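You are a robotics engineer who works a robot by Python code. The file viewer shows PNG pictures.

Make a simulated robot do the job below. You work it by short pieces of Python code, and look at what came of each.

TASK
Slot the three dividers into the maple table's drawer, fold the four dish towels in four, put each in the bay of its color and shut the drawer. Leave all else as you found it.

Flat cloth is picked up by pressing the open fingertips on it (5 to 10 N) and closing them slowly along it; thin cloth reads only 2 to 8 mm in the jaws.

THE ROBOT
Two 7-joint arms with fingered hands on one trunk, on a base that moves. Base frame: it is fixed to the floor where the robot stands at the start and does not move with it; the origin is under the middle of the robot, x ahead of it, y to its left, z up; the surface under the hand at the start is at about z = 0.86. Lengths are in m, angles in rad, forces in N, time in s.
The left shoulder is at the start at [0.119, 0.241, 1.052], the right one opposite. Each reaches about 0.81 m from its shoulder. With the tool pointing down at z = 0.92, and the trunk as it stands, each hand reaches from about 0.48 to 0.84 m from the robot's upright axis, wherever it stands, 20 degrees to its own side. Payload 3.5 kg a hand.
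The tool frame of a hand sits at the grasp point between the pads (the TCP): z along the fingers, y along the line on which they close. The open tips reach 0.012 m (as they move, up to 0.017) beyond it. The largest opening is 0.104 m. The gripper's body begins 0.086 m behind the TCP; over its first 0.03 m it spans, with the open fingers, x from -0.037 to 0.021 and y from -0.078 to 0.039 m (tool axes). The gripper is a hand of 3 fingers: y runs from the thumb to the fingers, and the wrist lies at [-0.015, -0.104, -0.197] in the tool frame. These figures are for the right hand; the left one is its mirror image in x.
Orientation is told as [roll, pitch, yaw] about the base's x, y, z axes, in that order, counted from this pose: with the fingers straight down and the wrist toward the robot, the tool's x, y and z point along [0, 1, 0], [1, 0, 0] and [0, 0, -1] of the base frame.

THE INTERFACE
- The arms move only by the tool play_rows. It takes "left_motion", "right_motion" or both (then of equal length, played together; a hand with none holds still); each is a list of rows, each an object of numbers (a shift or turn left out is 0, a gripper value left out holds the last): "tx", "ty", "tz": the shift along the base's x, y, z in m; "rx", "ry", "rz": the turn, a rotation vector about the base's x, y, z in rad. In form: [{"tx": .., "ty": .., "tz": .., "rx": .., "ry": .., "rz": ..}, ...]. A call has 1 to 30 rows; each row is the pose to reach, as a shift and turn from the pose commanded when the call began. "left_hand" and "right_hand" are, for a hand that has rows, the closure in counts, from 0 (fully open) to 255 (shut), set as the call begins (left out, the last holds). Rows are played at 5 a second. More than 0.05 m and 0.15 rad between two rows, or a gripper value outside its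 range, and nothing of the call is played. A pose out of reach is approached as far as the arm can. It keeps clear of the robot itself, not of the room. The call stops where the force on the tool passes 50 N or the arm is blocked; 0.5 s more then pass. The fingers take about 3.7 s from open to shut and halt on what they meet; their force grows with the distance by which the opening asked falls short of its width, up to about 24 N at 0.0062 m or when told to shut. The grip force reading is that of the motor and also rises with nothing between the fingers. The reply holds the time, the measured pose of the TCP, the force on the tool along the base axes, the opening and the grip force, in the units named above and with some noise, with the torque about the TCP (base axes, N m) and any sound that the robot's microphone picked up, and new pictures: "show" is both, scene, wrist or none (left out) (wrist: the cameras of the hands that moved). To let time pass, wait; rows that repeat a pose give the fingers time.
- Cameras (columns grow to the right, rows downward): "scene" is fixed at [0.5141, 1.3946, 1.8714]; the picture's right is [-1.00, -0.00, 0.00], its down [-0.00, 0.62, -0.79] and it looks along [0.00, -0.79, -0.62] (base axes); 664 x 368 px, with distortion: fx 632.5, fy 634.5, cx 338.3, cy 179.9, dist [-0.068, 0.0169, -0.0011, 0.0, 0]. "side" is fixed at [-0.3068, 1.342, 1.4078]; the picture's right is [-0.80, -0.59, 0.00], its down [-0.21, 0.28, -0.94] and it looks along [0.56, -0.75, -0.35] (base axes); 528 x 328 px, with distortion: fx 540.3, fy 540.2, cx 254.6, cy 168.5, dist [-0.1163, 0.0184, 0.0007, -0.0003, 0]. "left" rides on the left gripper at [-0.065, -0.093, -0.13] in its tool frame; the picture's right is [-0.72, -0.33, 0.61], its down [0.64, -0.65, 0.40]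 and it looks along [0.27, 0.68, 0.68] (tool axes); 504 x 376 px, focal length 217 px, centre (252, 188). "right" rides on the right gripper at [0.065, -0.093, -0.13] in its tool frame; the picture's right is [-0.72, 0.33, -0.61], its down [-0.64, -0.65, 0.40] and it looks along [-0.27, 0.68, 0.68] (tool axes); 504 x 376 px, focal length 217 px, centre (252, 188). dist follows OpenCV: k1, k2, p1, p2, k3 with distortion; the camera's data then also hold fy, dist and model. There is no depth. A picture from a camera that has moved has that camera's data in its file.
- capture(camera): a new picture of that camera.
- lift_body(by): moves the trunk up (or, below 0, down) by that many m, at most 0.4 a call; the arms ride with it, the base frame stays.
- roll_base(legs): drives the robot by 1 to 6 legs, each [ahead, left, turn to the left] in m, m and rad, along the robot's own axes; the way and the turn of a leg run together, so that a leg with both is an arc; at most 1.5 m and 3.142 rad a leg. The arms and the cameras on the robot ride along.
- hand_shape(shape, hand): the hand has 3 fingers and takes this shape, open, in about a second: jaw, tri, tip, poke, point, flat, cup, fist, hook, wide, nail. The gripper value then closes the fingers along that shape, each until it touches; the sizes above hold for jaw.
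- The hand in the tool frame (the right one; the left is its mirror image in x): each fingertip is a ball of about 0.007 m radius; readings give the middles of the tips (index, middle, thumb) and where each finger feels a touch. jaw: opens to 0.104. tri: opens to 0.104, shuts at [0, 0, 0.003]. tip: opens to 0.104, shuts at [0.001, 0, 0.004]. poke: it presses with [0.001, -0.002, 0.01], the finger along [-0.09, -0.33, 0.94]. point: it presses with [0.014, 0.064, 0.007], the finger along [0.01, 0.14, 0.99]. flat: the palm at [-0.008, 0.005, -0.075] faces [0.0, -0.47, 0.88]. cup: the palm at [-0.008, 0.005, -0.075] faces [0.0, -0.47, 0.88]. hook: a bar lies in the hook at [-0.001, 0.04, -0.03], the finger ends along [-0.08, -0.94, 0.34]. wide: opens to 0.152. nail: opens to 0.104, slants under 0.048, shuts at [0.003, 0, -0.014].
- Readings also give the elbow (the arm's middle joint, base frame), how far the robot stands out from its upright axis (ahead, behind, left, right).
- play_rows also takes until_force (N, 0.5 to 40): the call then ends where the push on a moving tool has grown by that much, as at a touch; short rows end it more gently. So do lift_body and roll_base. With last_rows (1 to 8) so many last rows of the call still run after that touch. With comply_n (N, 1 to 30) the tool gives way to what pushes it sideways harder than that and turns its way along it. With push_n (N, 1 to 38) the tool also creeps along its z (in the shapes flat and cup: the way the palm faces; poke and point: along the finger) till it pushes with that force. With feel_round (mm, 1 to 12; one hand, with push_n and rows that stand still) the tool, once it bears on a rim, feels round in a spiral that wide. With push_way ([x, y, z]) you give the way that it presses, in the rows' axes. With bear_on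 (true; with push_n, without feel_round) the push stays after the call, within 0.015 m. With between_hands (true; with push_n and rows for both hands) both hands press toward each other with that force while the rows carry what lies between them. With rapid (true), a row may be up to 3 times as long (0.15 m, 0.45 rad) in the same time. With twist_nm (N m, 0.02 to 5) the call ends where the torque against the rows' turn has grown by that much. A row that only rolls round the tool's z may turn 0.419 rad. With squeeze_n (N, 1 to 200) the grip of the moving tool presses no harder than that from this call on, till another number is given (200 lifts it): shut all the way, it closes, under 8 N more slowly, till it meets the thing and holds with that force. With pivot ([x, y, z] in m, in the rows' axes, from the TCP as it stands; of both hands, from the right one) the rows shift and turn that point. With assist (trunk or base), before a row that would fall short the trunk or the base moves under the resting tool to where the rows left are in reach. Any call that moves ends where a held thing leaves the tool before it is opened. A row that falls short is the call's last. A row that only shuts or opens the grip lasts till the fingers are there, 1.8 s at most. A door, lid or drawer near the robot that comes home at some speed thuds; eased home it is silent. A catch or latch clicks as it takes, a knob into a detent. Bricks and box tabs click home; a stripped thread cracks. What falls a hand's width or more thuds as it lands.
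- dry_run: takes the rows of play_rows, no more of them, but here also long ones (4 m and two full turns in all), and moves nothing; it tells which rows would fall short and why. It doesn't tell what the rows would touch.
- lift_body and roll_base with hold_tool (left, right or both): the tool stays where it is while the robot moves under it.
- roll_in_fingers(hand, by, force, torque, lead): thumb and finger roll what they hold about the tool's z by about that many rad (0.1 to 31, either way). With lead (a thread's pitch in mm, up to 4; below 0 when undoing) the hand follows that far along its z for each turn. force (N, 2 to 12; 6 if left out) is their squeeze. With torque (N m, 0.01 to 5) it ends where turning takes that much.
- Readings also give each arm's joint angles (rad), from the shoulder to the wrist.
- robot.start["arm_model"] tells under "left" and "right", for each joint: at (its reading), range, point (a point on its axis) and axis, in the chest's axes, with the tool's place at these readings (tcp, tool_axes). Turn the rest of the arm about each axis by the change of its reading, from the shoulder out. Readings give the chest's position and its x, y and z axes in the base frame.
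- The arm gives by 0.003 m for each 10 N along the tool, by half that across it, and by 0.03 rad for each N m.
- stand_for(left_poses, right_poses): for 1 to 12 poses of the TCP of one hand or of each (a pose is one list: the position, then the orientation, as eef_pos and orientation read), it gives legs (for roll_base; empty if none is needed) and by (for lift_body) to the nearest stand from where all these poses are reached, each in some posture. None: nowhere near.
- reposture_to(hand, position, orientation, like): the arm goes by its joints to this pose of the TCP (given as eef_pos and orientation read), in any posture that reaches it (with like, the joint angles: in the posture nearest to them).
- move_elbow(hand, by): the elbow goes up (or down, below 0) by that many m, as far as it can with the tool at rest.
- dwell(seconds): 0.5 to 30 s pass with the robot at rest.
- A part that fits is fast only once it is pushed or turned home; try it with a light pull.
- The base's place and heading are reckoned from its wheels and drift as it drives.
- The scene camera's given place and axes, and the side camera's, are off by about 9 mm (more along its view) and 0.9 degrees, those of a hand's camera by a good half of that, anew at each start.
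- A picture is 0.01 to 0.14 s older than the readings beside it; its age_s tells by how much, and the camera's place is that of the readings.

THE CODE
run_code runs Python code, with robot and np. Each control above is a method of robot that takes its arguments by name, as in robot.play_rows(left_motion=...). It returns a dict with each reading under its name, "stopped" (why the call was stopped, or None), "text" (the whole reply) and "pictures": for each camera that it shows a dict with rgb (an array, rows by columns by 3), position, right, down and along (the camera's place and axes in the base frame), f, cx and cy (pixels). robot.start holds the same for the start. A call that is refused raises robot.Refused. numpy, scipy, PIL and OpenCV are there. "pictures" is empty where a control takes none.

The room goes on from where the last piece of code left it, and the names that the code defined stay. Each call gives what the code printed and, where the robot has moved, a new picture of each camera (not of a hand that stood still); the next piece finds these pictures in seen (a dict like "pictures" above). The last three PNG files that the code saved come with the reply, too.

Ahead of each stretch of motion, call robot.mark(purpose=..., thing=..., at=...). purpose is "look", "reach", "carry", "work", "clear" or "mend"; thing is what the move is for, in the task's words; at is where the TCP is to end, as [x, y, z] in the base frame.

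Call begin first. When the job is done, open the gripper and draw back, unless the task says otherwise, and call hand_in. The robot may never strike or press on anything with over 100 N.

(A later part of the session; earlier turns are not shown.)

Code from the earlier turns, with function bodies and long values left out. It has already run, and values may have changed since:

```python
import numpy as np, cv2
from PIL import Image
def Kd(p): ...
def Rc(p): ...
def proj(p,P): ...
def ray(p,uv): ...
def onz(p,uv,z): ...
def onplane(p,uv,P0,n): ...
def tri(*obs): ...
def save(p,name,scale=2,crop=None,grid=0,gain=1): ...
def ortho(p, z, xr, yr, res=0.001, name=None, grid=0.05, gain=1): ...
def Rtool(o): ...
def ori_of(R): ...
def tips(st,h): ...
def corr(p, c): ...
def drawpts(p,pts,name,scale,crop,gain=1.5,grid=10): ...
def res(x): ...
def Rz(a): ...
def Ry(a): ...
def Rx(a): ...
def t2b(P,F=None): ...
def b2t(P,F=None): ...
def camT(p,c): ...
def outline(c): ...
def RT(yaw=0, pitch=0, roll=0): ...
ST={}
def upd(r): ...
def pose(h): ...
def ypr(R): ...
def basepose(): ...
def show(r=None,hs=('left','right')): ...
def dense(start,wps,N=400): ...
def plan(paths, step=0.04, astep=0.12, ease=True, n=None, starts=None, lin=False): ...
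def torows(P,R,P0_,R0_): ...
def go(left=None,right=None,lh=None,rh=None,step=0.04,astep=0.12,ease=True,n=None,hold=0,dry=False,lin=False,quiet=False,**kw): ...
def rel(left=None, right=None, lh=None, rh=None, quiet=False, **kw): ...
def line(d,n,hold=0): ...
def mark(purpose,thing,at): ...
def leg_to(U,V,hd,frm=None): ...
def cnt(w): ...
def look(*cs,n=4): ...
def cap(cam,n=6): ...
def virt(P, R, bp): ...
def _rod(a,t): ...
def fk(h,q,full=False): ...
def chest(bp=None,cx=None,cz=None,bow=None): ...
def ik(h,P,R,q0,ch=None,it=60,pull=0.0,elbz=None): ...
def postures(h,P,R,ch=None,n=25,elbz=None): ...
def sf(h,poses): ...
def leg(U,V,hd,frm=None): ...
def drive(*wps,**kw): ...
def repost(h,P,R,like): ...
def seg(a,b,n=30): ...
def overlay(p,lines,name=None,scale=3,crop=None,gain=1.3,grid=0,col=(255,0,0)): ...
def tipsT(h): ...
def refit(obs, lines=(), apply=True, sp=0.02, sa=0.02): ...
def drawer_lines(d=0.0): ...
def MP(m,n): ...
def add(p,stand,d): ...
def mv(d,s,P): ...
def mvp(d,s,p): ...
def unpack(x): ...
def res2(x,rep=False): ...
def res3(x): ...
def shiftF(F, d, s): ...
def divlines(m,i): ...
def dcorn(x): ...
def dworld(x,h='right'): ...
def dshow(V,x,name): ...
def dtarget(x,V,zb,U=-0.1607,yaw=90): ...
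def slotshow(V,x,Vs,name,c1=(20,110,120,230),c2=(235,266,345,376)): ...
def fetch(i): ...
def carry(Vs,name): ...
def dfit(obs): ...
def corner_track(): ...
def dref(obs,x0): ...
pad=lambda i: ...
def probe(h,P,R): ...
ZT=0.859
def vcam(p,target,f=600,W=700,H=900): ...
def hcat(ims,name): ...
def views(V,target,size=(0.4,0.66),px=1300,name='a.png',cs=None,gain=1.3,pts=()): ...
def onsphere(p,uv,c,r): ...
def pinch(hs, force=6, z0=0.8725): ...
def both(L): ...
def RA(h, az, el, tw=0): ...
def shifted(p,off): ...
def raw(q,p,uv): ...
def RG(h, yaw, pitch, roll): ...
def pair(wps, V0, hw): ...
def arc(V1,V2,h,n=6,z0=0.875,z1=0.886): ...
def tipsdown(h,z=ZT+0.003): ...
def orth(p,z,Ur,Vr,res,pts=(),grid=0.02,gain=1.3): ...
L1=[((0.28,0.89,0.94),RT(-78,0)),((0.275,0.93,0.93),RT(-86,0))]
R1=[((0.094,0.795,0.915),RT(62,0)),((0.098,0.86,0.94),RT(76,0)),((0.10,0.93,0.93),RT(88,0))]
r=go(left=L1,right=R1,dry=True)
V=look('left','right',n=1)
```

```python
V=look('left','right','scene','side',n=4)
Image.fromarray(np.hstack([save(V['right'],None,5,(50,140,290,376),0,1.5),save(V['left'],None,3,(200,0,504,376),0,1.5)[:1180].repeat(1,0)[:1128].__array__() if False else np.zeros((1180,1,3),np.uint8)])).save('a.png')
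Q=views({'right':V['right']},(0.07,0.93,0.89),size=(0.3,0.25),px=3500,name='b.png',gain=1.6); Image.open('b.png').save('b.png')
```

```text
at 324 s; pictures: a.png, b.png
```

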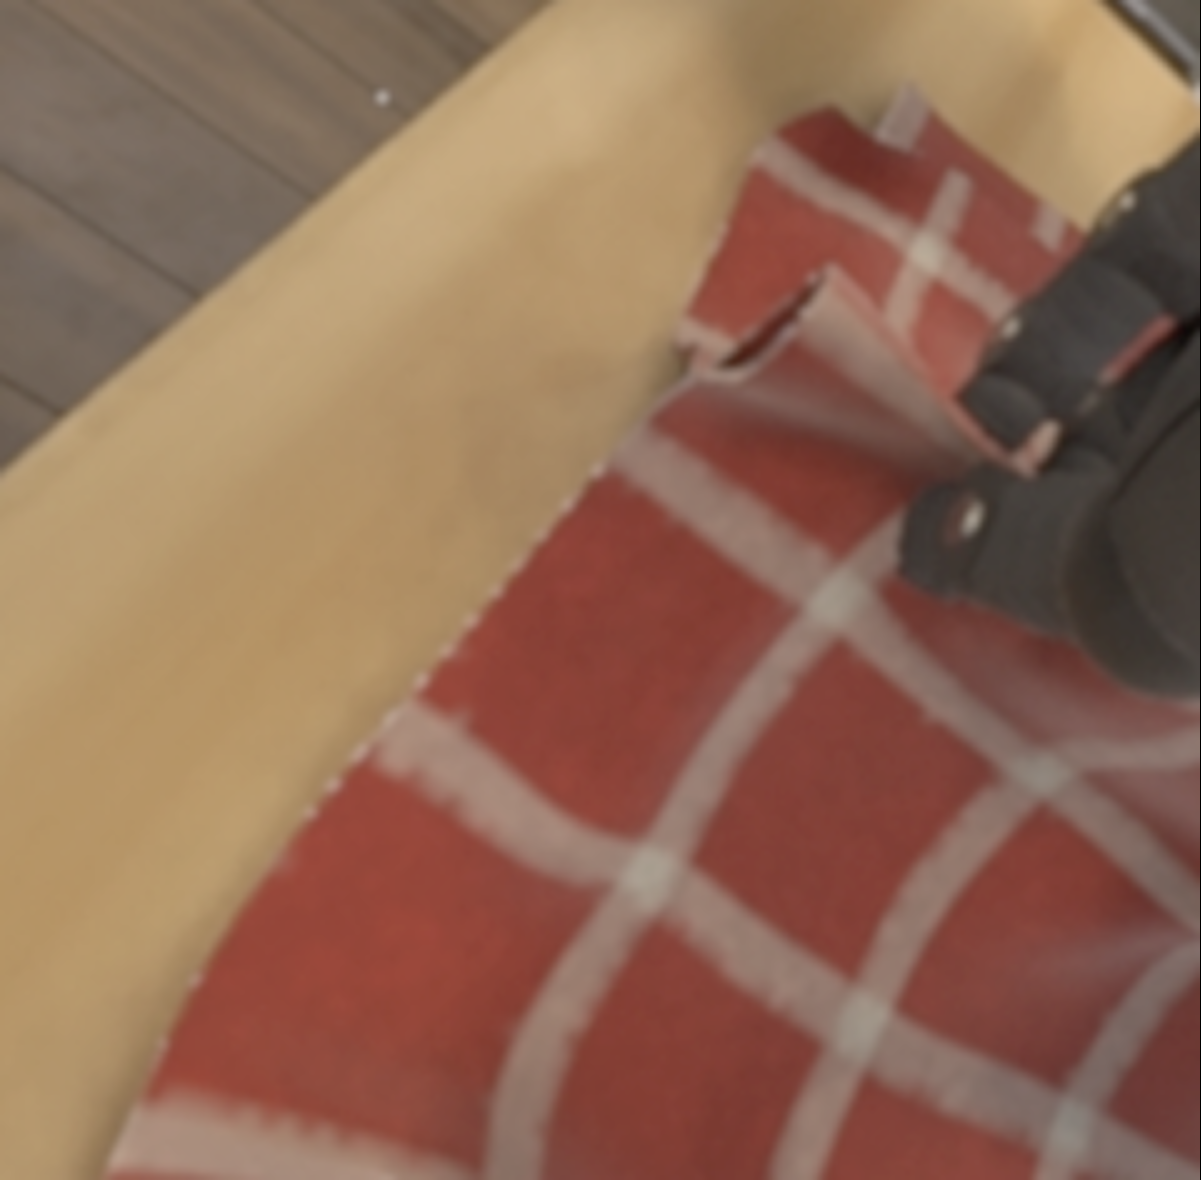

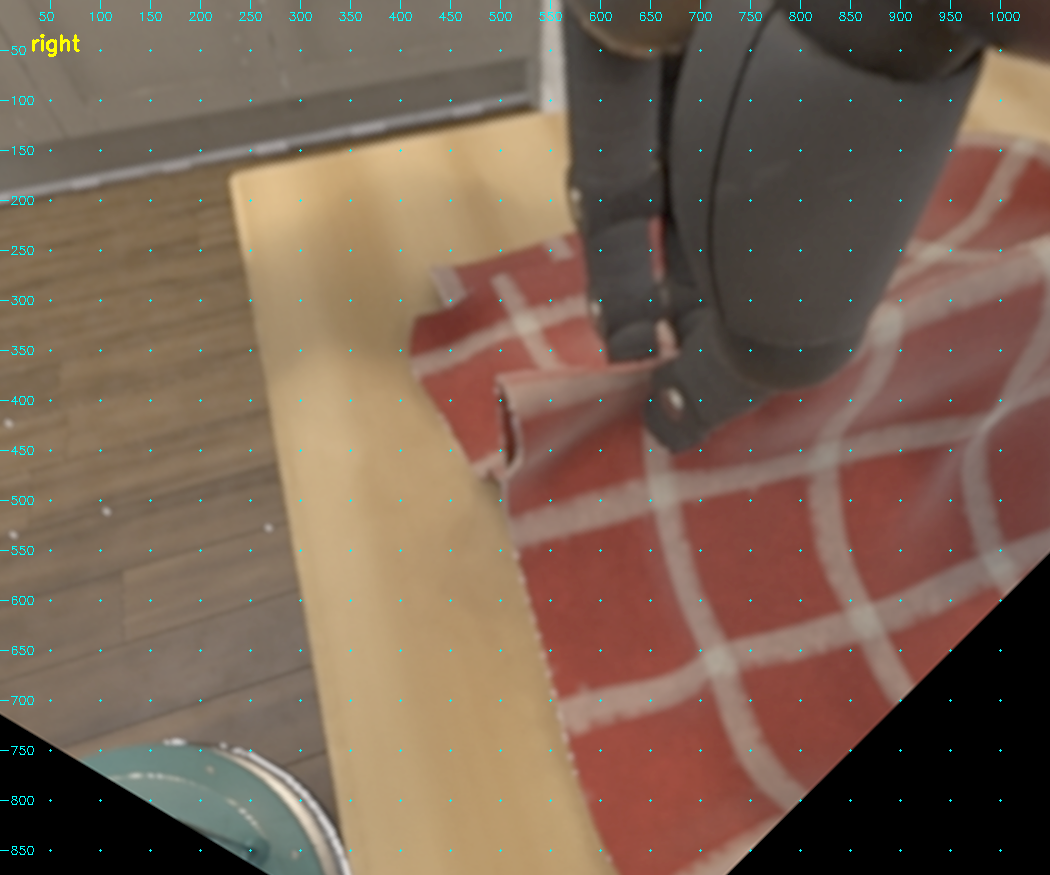

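```python
for uv in[(435,268),(412,316),(497,275),(550,238)]: print(uv,onz(Q['right'],uv,ZT+0.003).round(3))
hcat([ortho(V[c],ZT+0.003,(0.0,0.36),(0.72,1.14),0.0005,None,0.02,1.4) for c in('left','right','scene')],'a.png'); Image.open('a.png').save('a.png')
```

```text
(435, 268) [0.068 1.036 0.862]
(412, 316) [0.053 1.014 0.862]
(497, 275) [0.09  1.024 0.862]
(550, 238) [0.117 1.038 0.862]
at 324 s; pictures: none, as the robot has not moved
```

```python
L=[((0.262,0.915,0.99),RT(-86,2)),((0.22,0.98,1.03),RT(-85,2))]
R=[((0.089,0.918,0.99),RT(90,0)),((0.047,0.982,1.03),RT(90,4))]
r=go(left=L,right=R,dry=True)
if 'every row' in r['text']:
    go(left=L,right=R,step=0.025)
    V=look('left','right',n=1)
    Q=views(V,(0.11,0.98,0.95),size=(0.4,0.3),px=2000,name='a.png',gain=1.6); Image.open('a.png').save('a.png')
```

```text
5 rows: every row is in reach
left fingertips at the last pose, as now bent (base frame): [[1.035, 0.872, 1.026], [1.051, 0.871, 1.025], [1.043, 0.886, 1.026]]
right fingertips at the last pose, as now bent (base frame): [[0.876, 0.94, 1.027], [0.891, 0.932, 1.025], [0.875, 0.924, 1.026]]
t=326.0 stopped=None base [-0.37   0.861 -0.068] chest z 1.0542
  left [0.2206 0.9799 1.0304] [-85.2   2.3   0.4] F [-2.2 -0.3 -0.1] w 0.0 gf 24.4 elb [0.03 1.22 1.07] q [1.86, 0.47, -0.92, 1.24, 1.8, -1.66, -0.62]
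  right [0.0472 0.9823 1.03  ] [90.3  4.   0.3] F [ 2.8 -1.1 -0.5] w 0.0 gf 23.8 elb [0.05 0.61 1.1 ] q [2.0, 0.13, -1.16, 1.68, 1.75, -1.26, 0.05]
  | left joints allow a turn about the tool's z of: [0.698, -3.316]
  | right joints allow a turn about the tool's z of: [2.443, -1.571]
at 327 s; pictures: scene, right, left, side, a.png
```

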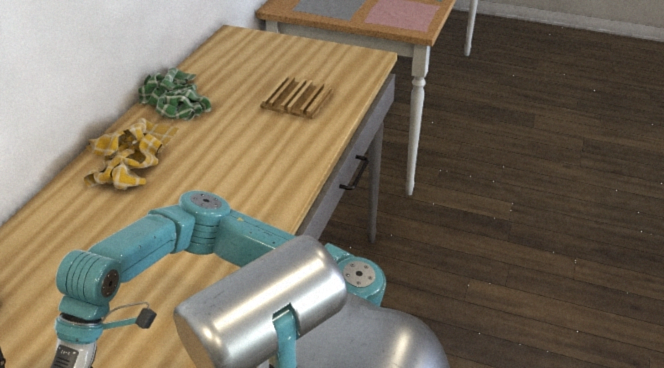

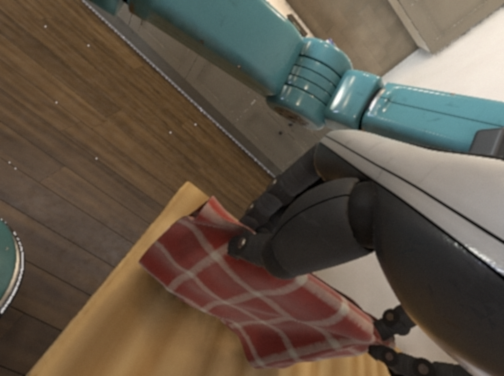

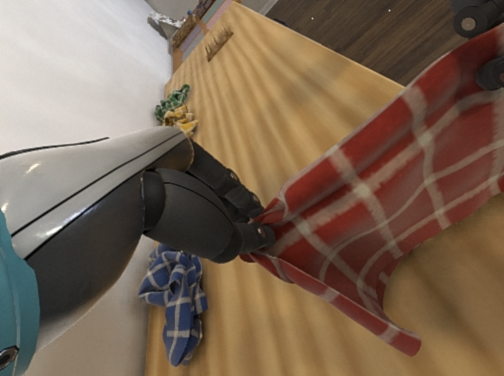

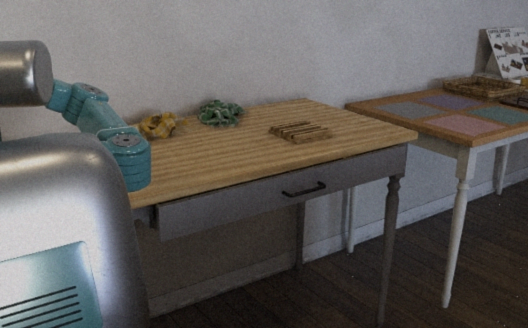

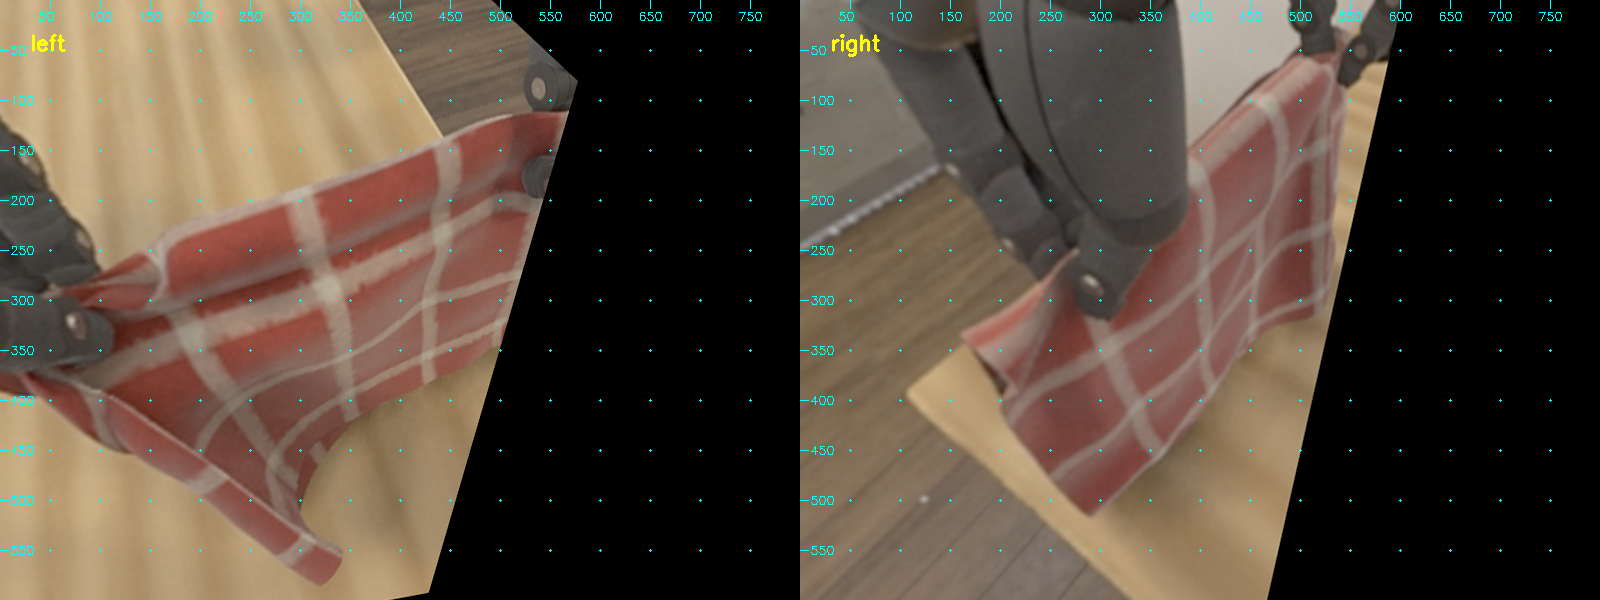

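```python
V=look('left','right','scene','side',n=2)
Q=views({c:V[c] for c in('left','right')},(0.17,0.98,0.95),size=(0.4,0.35),px=2000,name='a.png',gain=1.6); Image.open('a.png').save('a.png')
def onsph(p,uv,C,r):
    d=ray(p,uv); d=d/np.linalg.norm(d); o=p['position']-C; b=o@d; D=b*b-(o@o-r*r)
    return [(p['position']+d*(-b+s*np.sqrt(max(D,0)))).round(3) for s in(-1,1)]
print(onsph(V['left'],(414,350),pose('left')[0],0.15))
Image.fromarray(np.hstack([save(V['left'],None,4,(220,170,460,376),20,1.5),save(V['right'],None,4,(200,170,440,376),20,1.5)])).save('b.png')
```

```text
[array([0.153, 1.076, 1.124]), array([0.184, 1.078, 0.923])]
at 329 s; pictures: a.png, b.png
```

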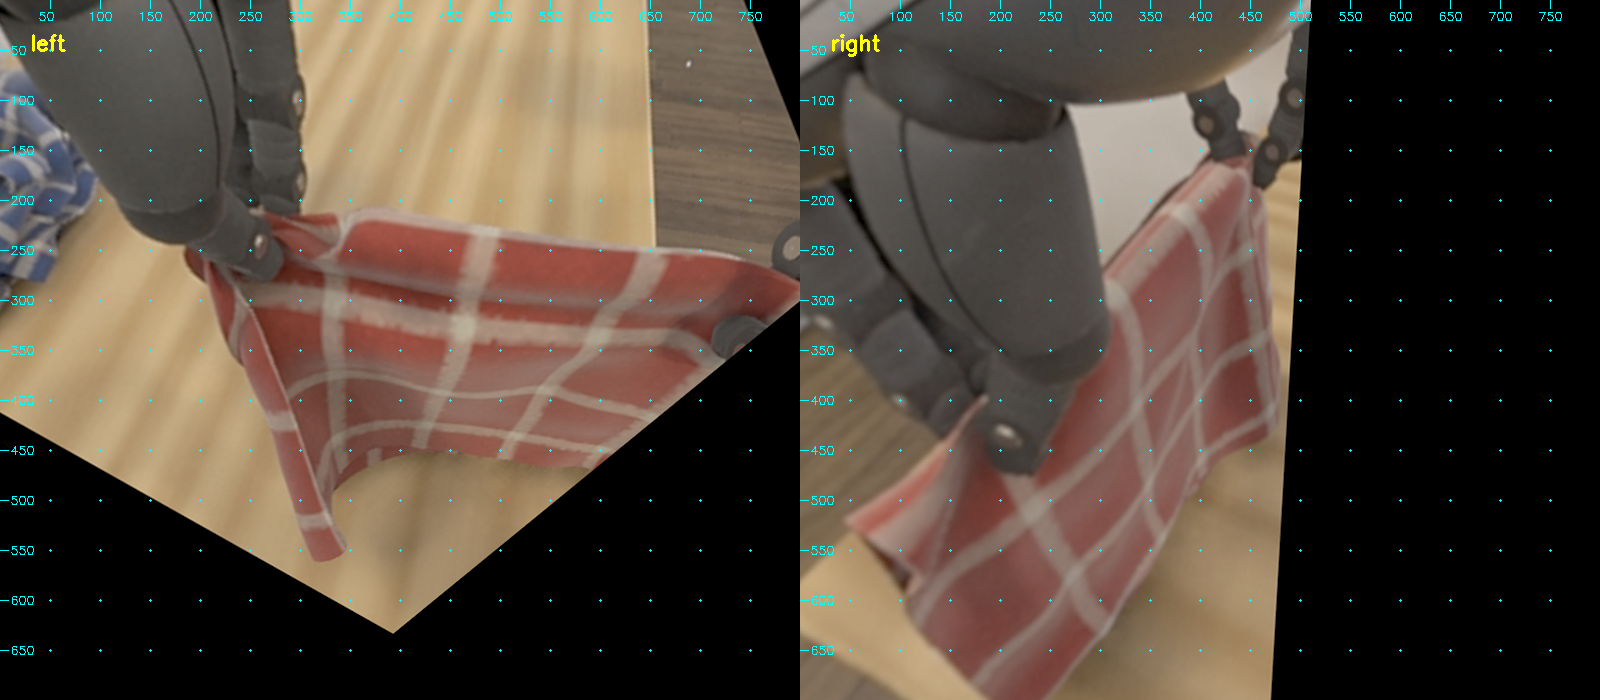

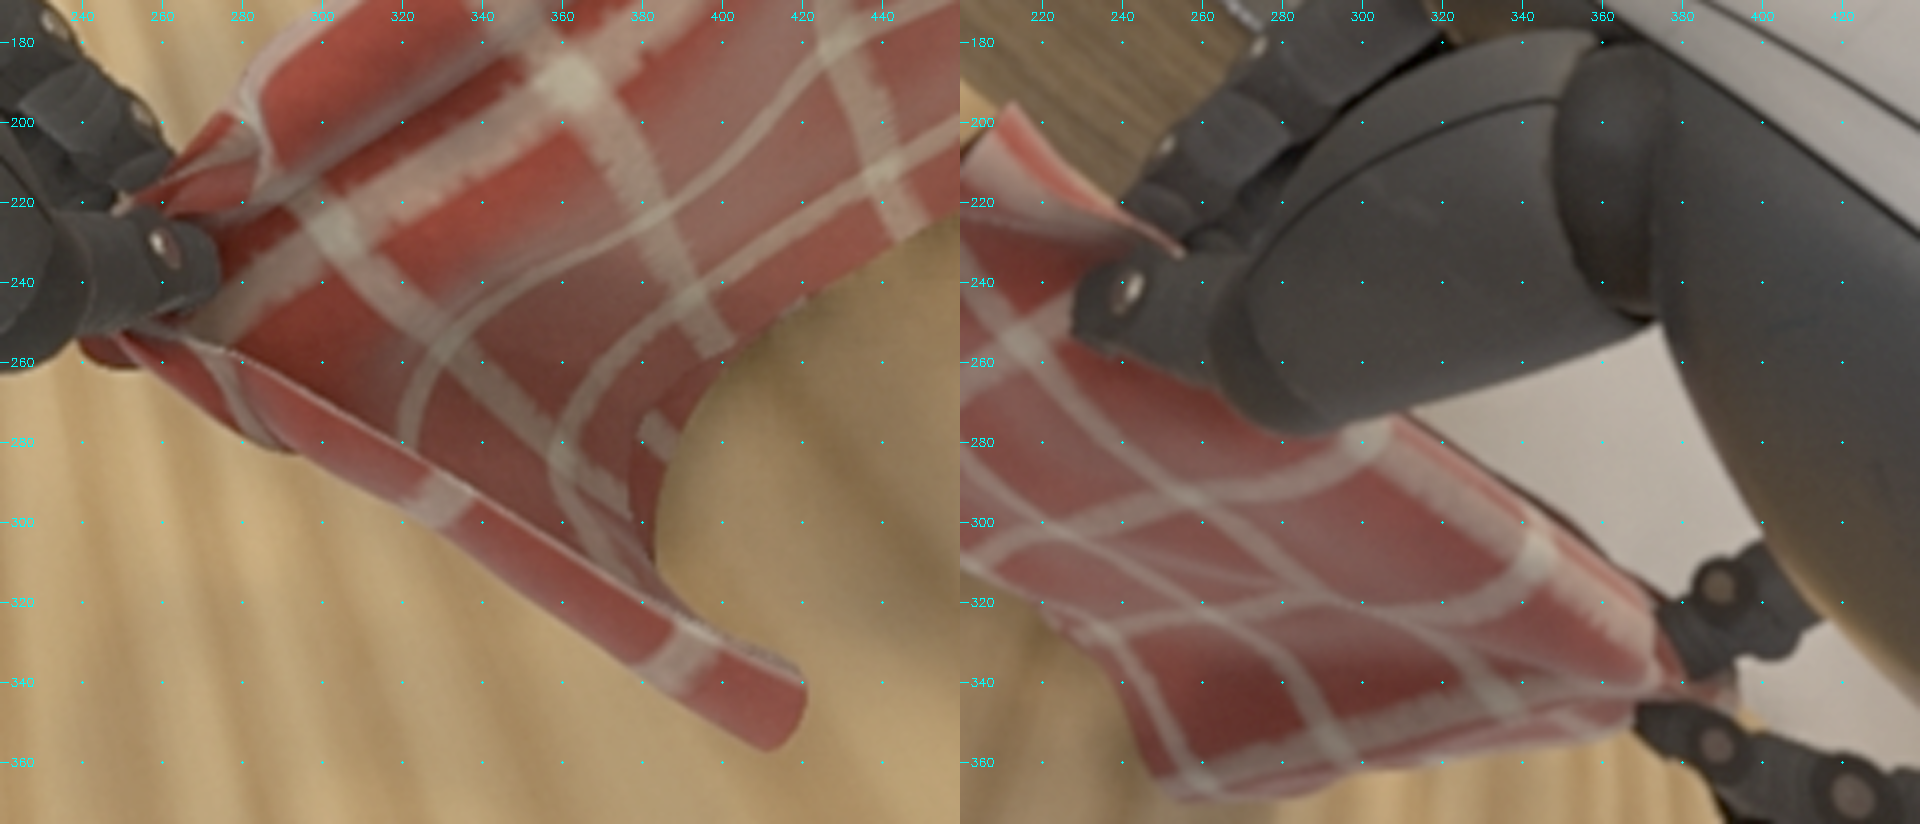

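```python
for uv in[(254,368),(243,358),(229,330)]: print(onsph(V['right'],uv,pose('left')[0],0.148))
print(onsph(V['right'],(139,261),pose('right')[0],0.15))
def laypath(Un,Uf,Vs,pts,tl=1,tr=1):
    # pts: (dV,z,tilt)
    return dict(left=[((Uf,Vs+d,z),RT(-86,-t*tl)) for d,z,t in pts],right=[((Un,Vs+d,z),RT(90,t*tr)) for d,z,t in pts])
pts=[(-0.05,1.03,10),(0.0,1.02,20),(-0.03,0.995,24),(-0.07,0.975,26),(-0.12,0.945,28),(-0.165,0.91,28),(-0.195,0.884,28)]
go(**laypath(0.0,0.1735,1.13,pts),dry=True)
```

```text
[array([0.088, 0.914, 1.02 ]), array([0.191, 0.943, 0.89 ])]
[array([0.088, 0.919, 1.007]), array([0.167, 0.944, 0.897])]
[array([0.089, 0.937, 0.978]), array([0.121, 0.953, 0.924])]
[array([-0.012,  0.892,  1.134]), array([0.009, 0.975, 0.885])]
12 rows: every row is in reach
left fingertips at the last pose, as now bent (base frame): [[0.977, 0.848, 0.877], [0.993, 0.846, 0.877], [0.984, 0.859, 0.885]]
right fingertips at the last pose, as now bent (base frame): [[0.817, 0.911, 0.883], [0.83, 0.904, 0.88], [0.814, 0.898, 0.876]]
at 329 s; pictures: scene, side
```

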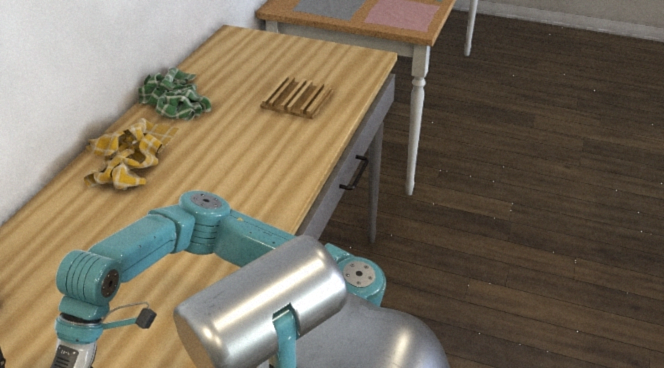

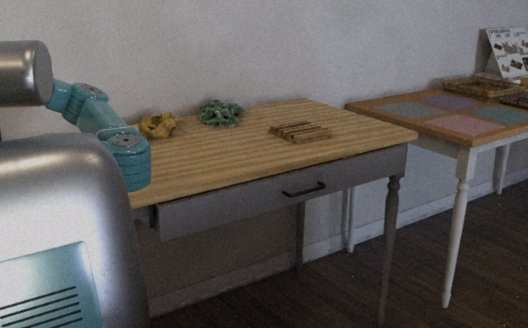

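```python
Un,Uf,Vs=-0.008,0.1655,1.16
pts=[(-0.08,1.035,12),(0.0,1.015,26),(-0.03,0.99,30),(-0.075,0.965,30)]
r=go(**laypath(Un,Uf,Vs,pts),dry=True)
if 'every row' in r['text']:
    go(**laypath(Un,Uf,Vs,pts),step=0.025)
    V=look('left','right',n=1)
    Q=views(V,(0.09,1.1,0.9),size=(0.4,0.3),px=2000,name='a.png',gain=1.6); Image.open('a.png').save('a.png')
```

```text
9 rows: every row is in reach
left fingertips at the last pose, as now bent (base frame): [[1.017, 0.993, 0.958], [1.033, 0.991, 0.958], [1.024, 1.004, 0.967]]
right fingertips at the last pose, as now bent (base frame): [[0.857, 1.055, 0.965], [0.871, 1.049, 0.961], [0.855, 1.043, 0.957]]
t=331.7 stopped=None base [-0.37   0.861 -0.068] chest z 1.0544
  left [0.1655 1.0845 0.964 ] [-86.  -30.2  -0.4] F [-1.4 -0.9  0.8] w 0.0 gf 24.0 elb [-0.    1.27  1.11] q [2.08, 0.68, -1.44, 1.56, 1.82, -1.74, -0.57]
  right [-0.008   1.0848  0.9643] [89.7 30.1  0.1] F [ 2.9 -0.1 -0.4] w 0.0 gf 23.9 elb [0.05 0.62 1.1 ] q [2.02, 0.1, -1.6, 1.94, 1.08, -0.42, 0.7]
  | left joints allow a turn about the tool's z of: [1.222, -3.316]
  | right joints allow a turn about the tool's z of: [2.269, 0.0]
at 333 s; pictures: scene, right, left, side, a.png
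```

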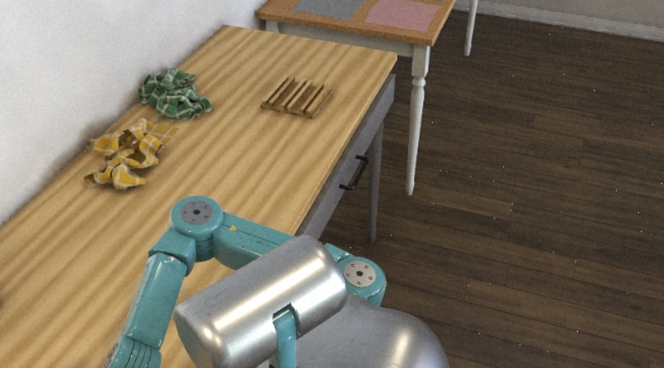

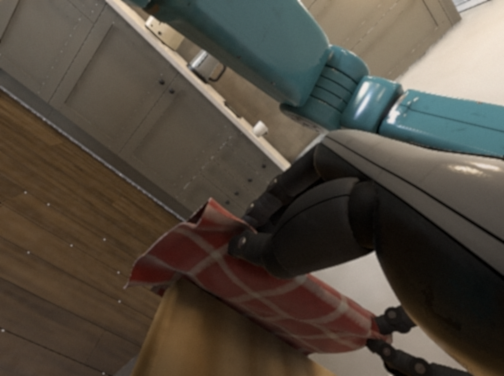

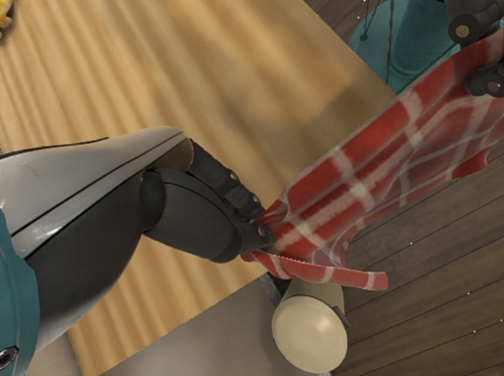

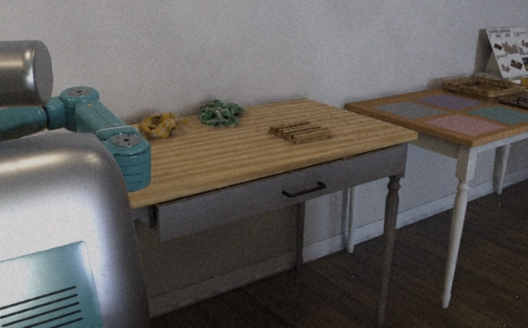

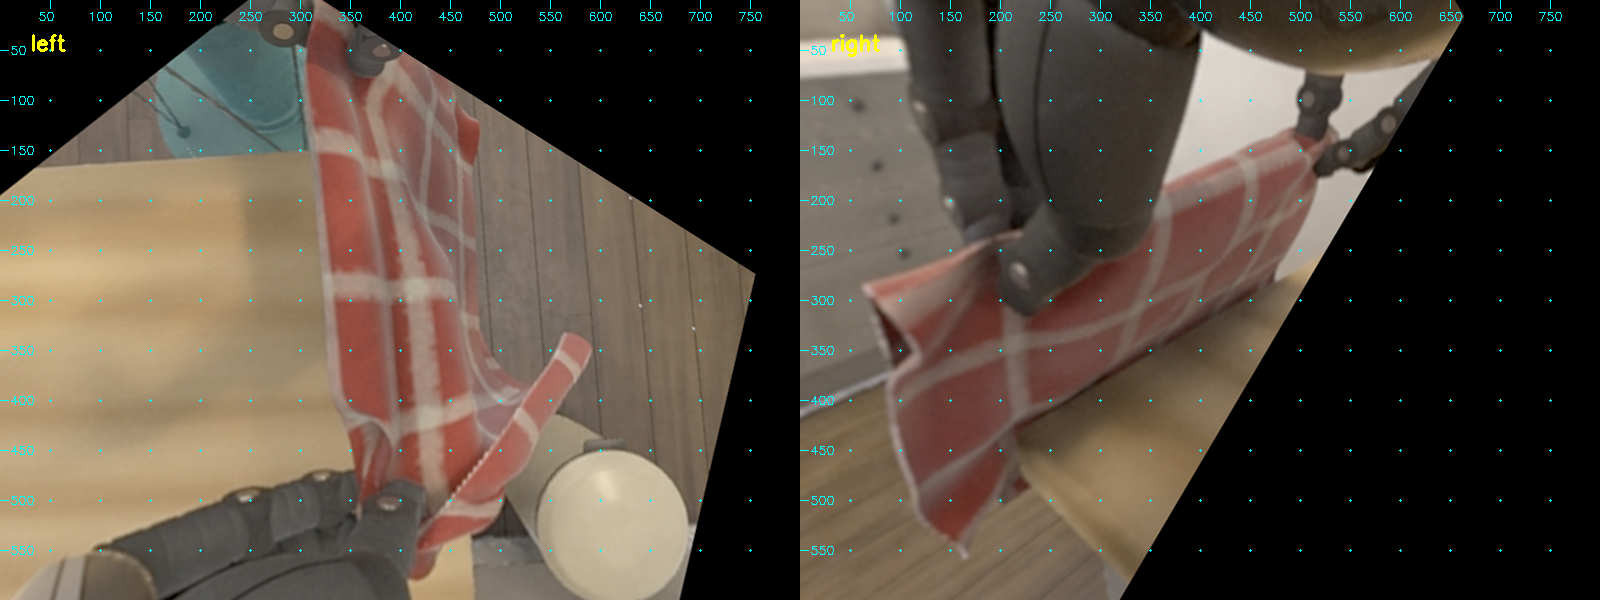

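```python
L=[((0.169,1.04,0.935),RT(-86,-14)),((0.171,0.99,0.905),RT(-86,0))]
R=[((-0.0045,1.04,0.935),RT(90,26)),((-0.002,0.99,0.905),RT(90,22))]
r=go(left=L,right=R,dry=True)
if 'every row' in r['text']:
    go(left=L,right=R,step=0.022)
    V=look('left','right',n=1)
    Q=views(V,(0.09,1.06,0.87),size=(0.4,0.3),px=2000,name='a.png',gain=1.6); Image.open('a.png').save('a.png')
```

```text
6 rows: every row is in reach
left fingertips at the last pose, as now bent (base frame): [[0.991, 0.899, 0.901], [1.007, 0.897, 0.9], [1.0, 0.912, 0.902]]
right fingertips at the last pose, as now bent (base frame): [[0.832, 0.964, 0.904], [0.846, 0.957, 0.901], [0.83, 0.95, 0.899]]
t=334.5 stopped=None base [-0.37   0.861 -0.068] chest z 1.0532
  left [0.1711 0.9903 0.9054] [-85.7  -0.1  -0.1] F [-2.   0.9  0.2] w 0.0 gf 23.7 elb [-0.01  1.29  1.04] q [1.8, 0.76, -1.32, 1.68, 1.92, -1.25, -0.61]
  right [-0.002   0.9894  0.9058] [90.2 22.3 -0.3] F [ 2.8  0.5 -1.5] w 0.0 gf 24.4 elb [0.04 0.54 1.1 ] q [2.05, 0.35, -1.74, 2.15, 1.18, -0.4, 0.56]
  | left joints allow a turn about the tool's z of: [2.269, -3.84]
  | right joints allow a turn about the tool's z of: [2.443, 0.0]
at 335 s; pictures: scene, right, left, side, a.png
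```

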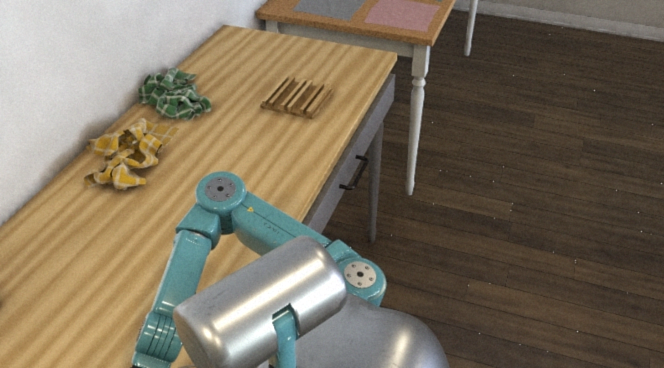

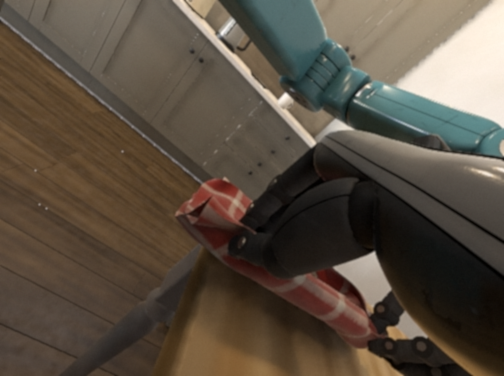

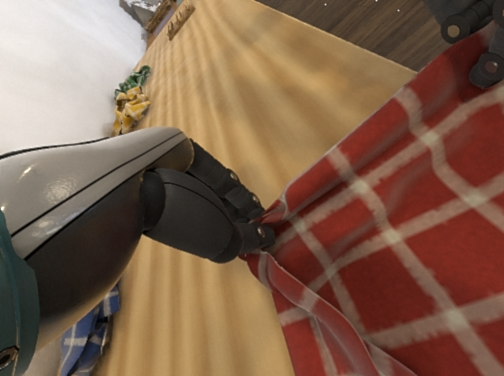

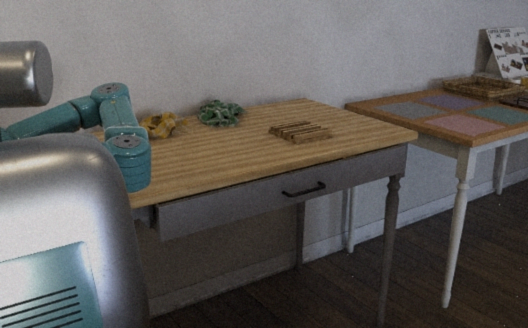

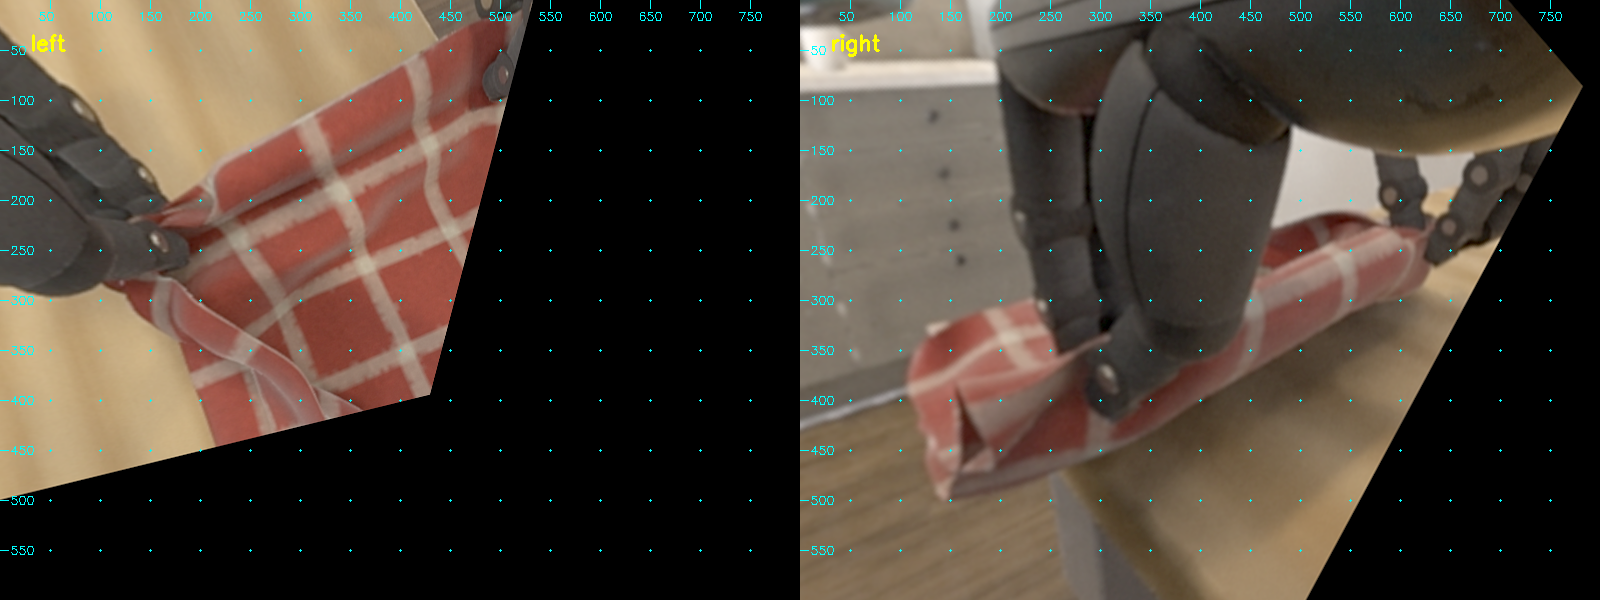

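```python
V=look('left','right',n=3)
hcat([ortho(V[c],ZT+0.012,(-0.08,0.26),(0.92,1.18),0.0004,None,0.02,1.4) for c in('left','right')],'a.png'); Image.open('a.png').save('a.png')
Image.fromarray(np.hstack([save(V['left'],None,4,(220,170,504,376),20,1.5),save(V['right'],None,4,(200,170,440,376),20,1.5)])).save('b.png')
```

```text
at 335 s; pictures: a.png
```

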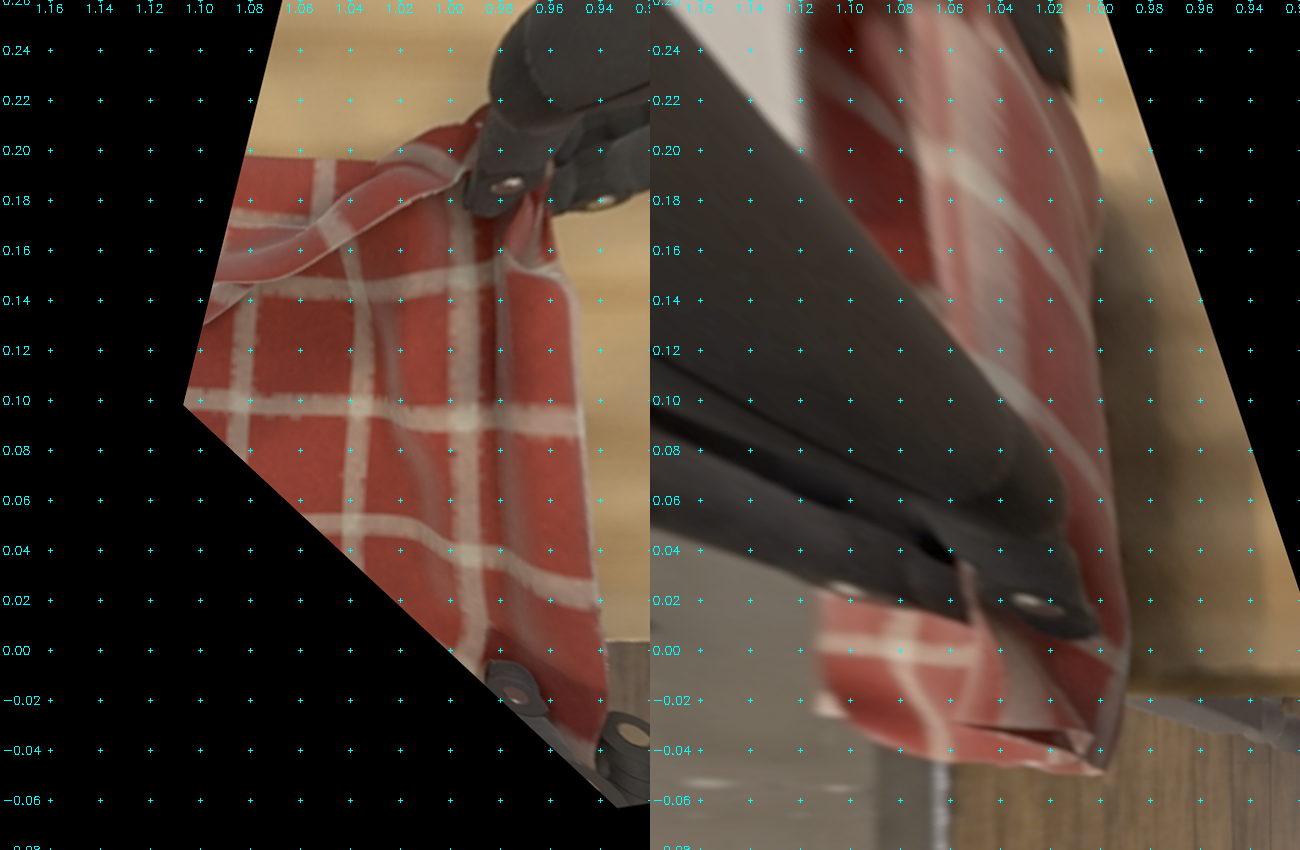

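```python
L=[((0.172,0.968,0.892),RT(-98,-6)),((0.172,0.95,0.882),RT(-108,-14))]
R=[((-0.001,0.968,0.892),RT(90,25)),((-0.001,0.95,0.882),RT(90,28))]
r=go(left=L,right=R,dry=True)
if 'every row' in r['text']:
    go(left=L,right=R,step=0.02)
    V=look('left','right',n=1)
    im1=ortho(V['left'],ZT+0.012,(-0.08,0.26),(0.88,1.16),0.0004,None,0.02,1.4)
    rel(left=[(0,0,0)]*2,right=[(0,0,0)]*2,lh=cnt(0.03),rh=cnt(0.03))
    V=look('left','right',n=1)
    hcat([im1,ortho(V['left'],ZT+0.012,(-0.08,0.26),(0.88,1.16),0.0004,None,0.02,1.4)],'a.png'); Image.open('a.png').save('a.png')
```

```text
5 rows: every row is in reach
left fingertips at the last pose, as now bent (base frame): [[0.979, 0.864, 0.877], [0.993, 0.856, 0.876], [0.992, 0.872, 0.881]]
right fingertips at the last pose, as now bent (base frame): [[0.821, 0.926, 0.881], [0.834, 0.92, 0.878], [0.818, 0.913, 0.874]]
t=336.0 stopped=None base [-0.37   0.861 -0.068] chest z 1.0532
  left [0.1712 0.9501 0.8814] [-108.4  -13.8   -0.1] F [-3.3 -0.3  0.5] w 0.0 gf 23.6 elb [0.03 1.21 1.05] q [1.85, 0.47, -1.4, 1.49, 1.86, -1.48, -0.87]
  right [-0.0009  0.95    0.8817] [89.9 27.8  0.2] F [ 3.1  0.4 -1.5] w 0.0 gf 24.1 elb [0.03 0.49 1.06] q [1.91, 0.54, -1.78, 2.25, 1.04, -0.3, 0.5]
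  | left joints allow a turn about the tool's z of: [1.92, -4.014]
  | right joints allow a turn about the tool's z of: [0.698, -5.236]
t=337.4 stopped=None base [-0.37   0.861 -0.068] chest z 1.0532
  left [0.1716 0.9502 0.8816] [-108.2  -13.7    0.1] F [-0.8  0.4  0.6] w 0.0319 gf 0.0 elb [0.03 1.21 1.05] q [1.85, 0.47, -1.39, 1.49, 1.86, -1.48, -0.87]
  right [-0.0014  0.9501  0.8822] [89.9 27.7  0.4] F [ 0.4 -0.5  0.9] w 0.03 gf 0.0 elb [0.03 0.49 1.06] q [1.92, 0.54, -1.78, 2.26, 1.04, -0.3, 0.5]
  | right_touch: [-, -, [0.0036, -0.0253, 0.012]]
  | left joints allow a turn about the tool's z of: [1.92, -4.014]
  | right joints allow a turn about the tool's z of: [0.698, -5.236]
at 338 s; pictures: scene, right, left, side, a.png
```

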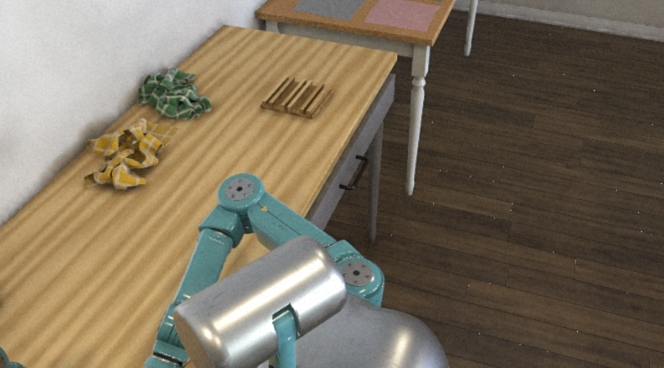

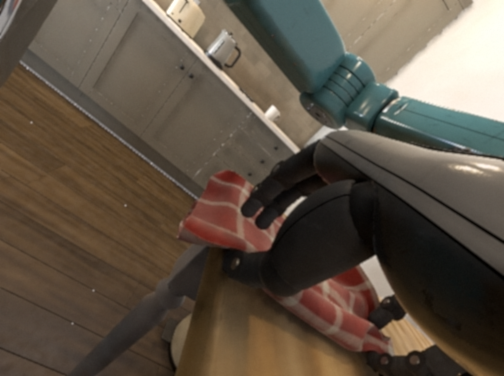

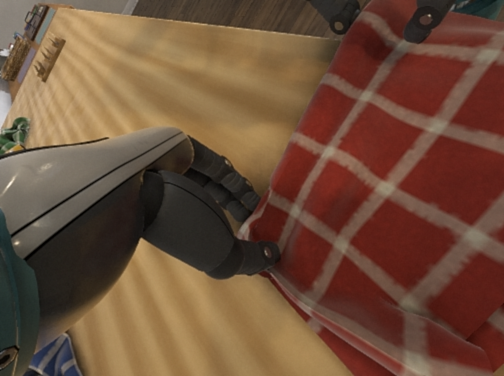

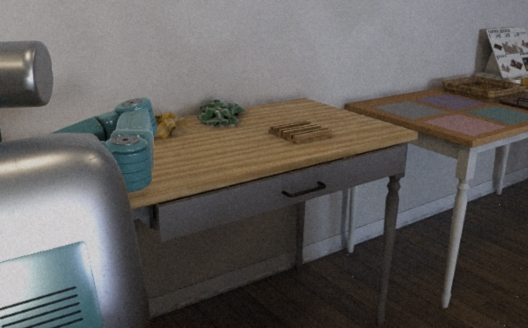

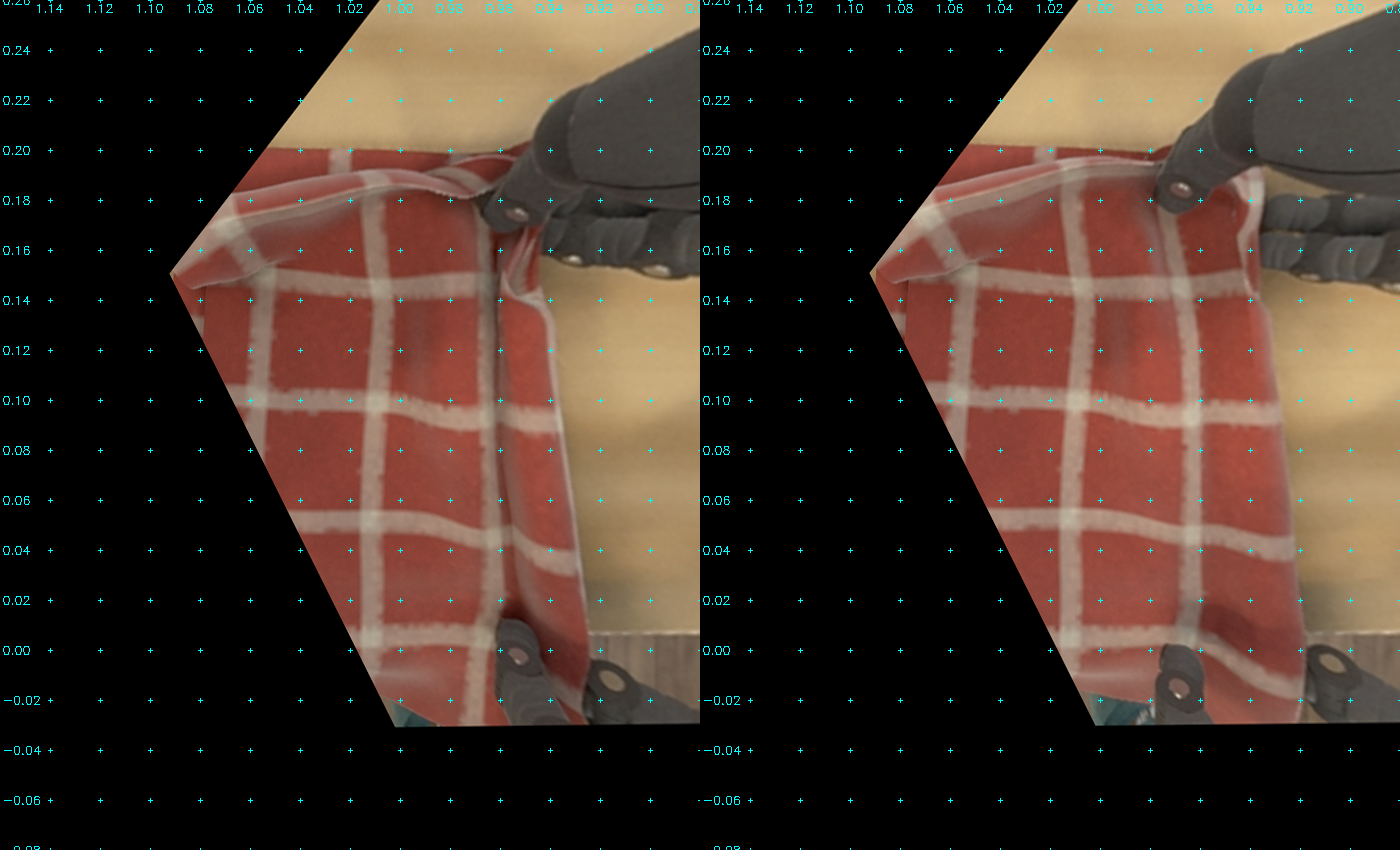

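```python
L=[((0.172,0.938,0.895),RT(-104,-10)),((0.15,0.96,0.945),RT(-80,-3)),((0.12,1.05,0.96),RT(-35,0))]
R=[((-0.001,0.935,0.895),RT(90,25)),((0.02,0.89,0.95),RT(82,12)),((0.08,0.80,1.0),RT(62,2))]
r=go(left=L,right=R,dry=True)
if 'every row' in r['text']:
    mark('clear','red dish towel',L[-1][0])
    go(left=L,right=R,step=0.03,astep=0.13)
    V=look('left','right',n=3)
    hcat([ortho(V[c],ZT+0.012,(-0.08,0.26),(0.88,1.16),0.0004,None,0.02,1.4) for c in('left','right')],'a.png'); Image.open('a.png').save('a.png')
```

```text
13 rows: every row is in reach
left fingertips at the last pose, as now bent (base frame): [[0.978, 0.953, 0.956], [0.992, 0.963, 0.956], [0.956, 0.993, 0.957]]
right fingertips at the last pose, as now bent (base frame): [[0.864, 0.771, 0.996], [0.876, 0.759, 0.996], [0.836, 0.736, 0.996]]
t=340.4 stopped=None base [-0.37   0.861 -0.068] chest z 1.0546
  left [0.1199 1.0498 0.9602] [-34.6  -0.2  -0.2] F [-0.2 -0.1  0.4] w 0.0315 gf 0.1 elb [-0.09  1.36  1.08] q [2.04, 1.09, -1.37, 2.21, 1.52, -1.25, 0.57]
  right [0.0807 0.8    0.9994] [62.2  2.2 -0.3] F [-0.3 -0.1 -0.6] w 0.0302 gf 0.0 elb [-0.06  0.43  1.2 ] q [2.57, 0.76, -1.87, 2.14, 1.94, -0.83, 0.27]
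  | left joints allow a turn about the tool's z of: [3.316, -2.967]
  | right joints allow a turn about the tool's z of: [3.316, -3.142]
at 340 s; pictures: scene, right, left, side, a.png
```

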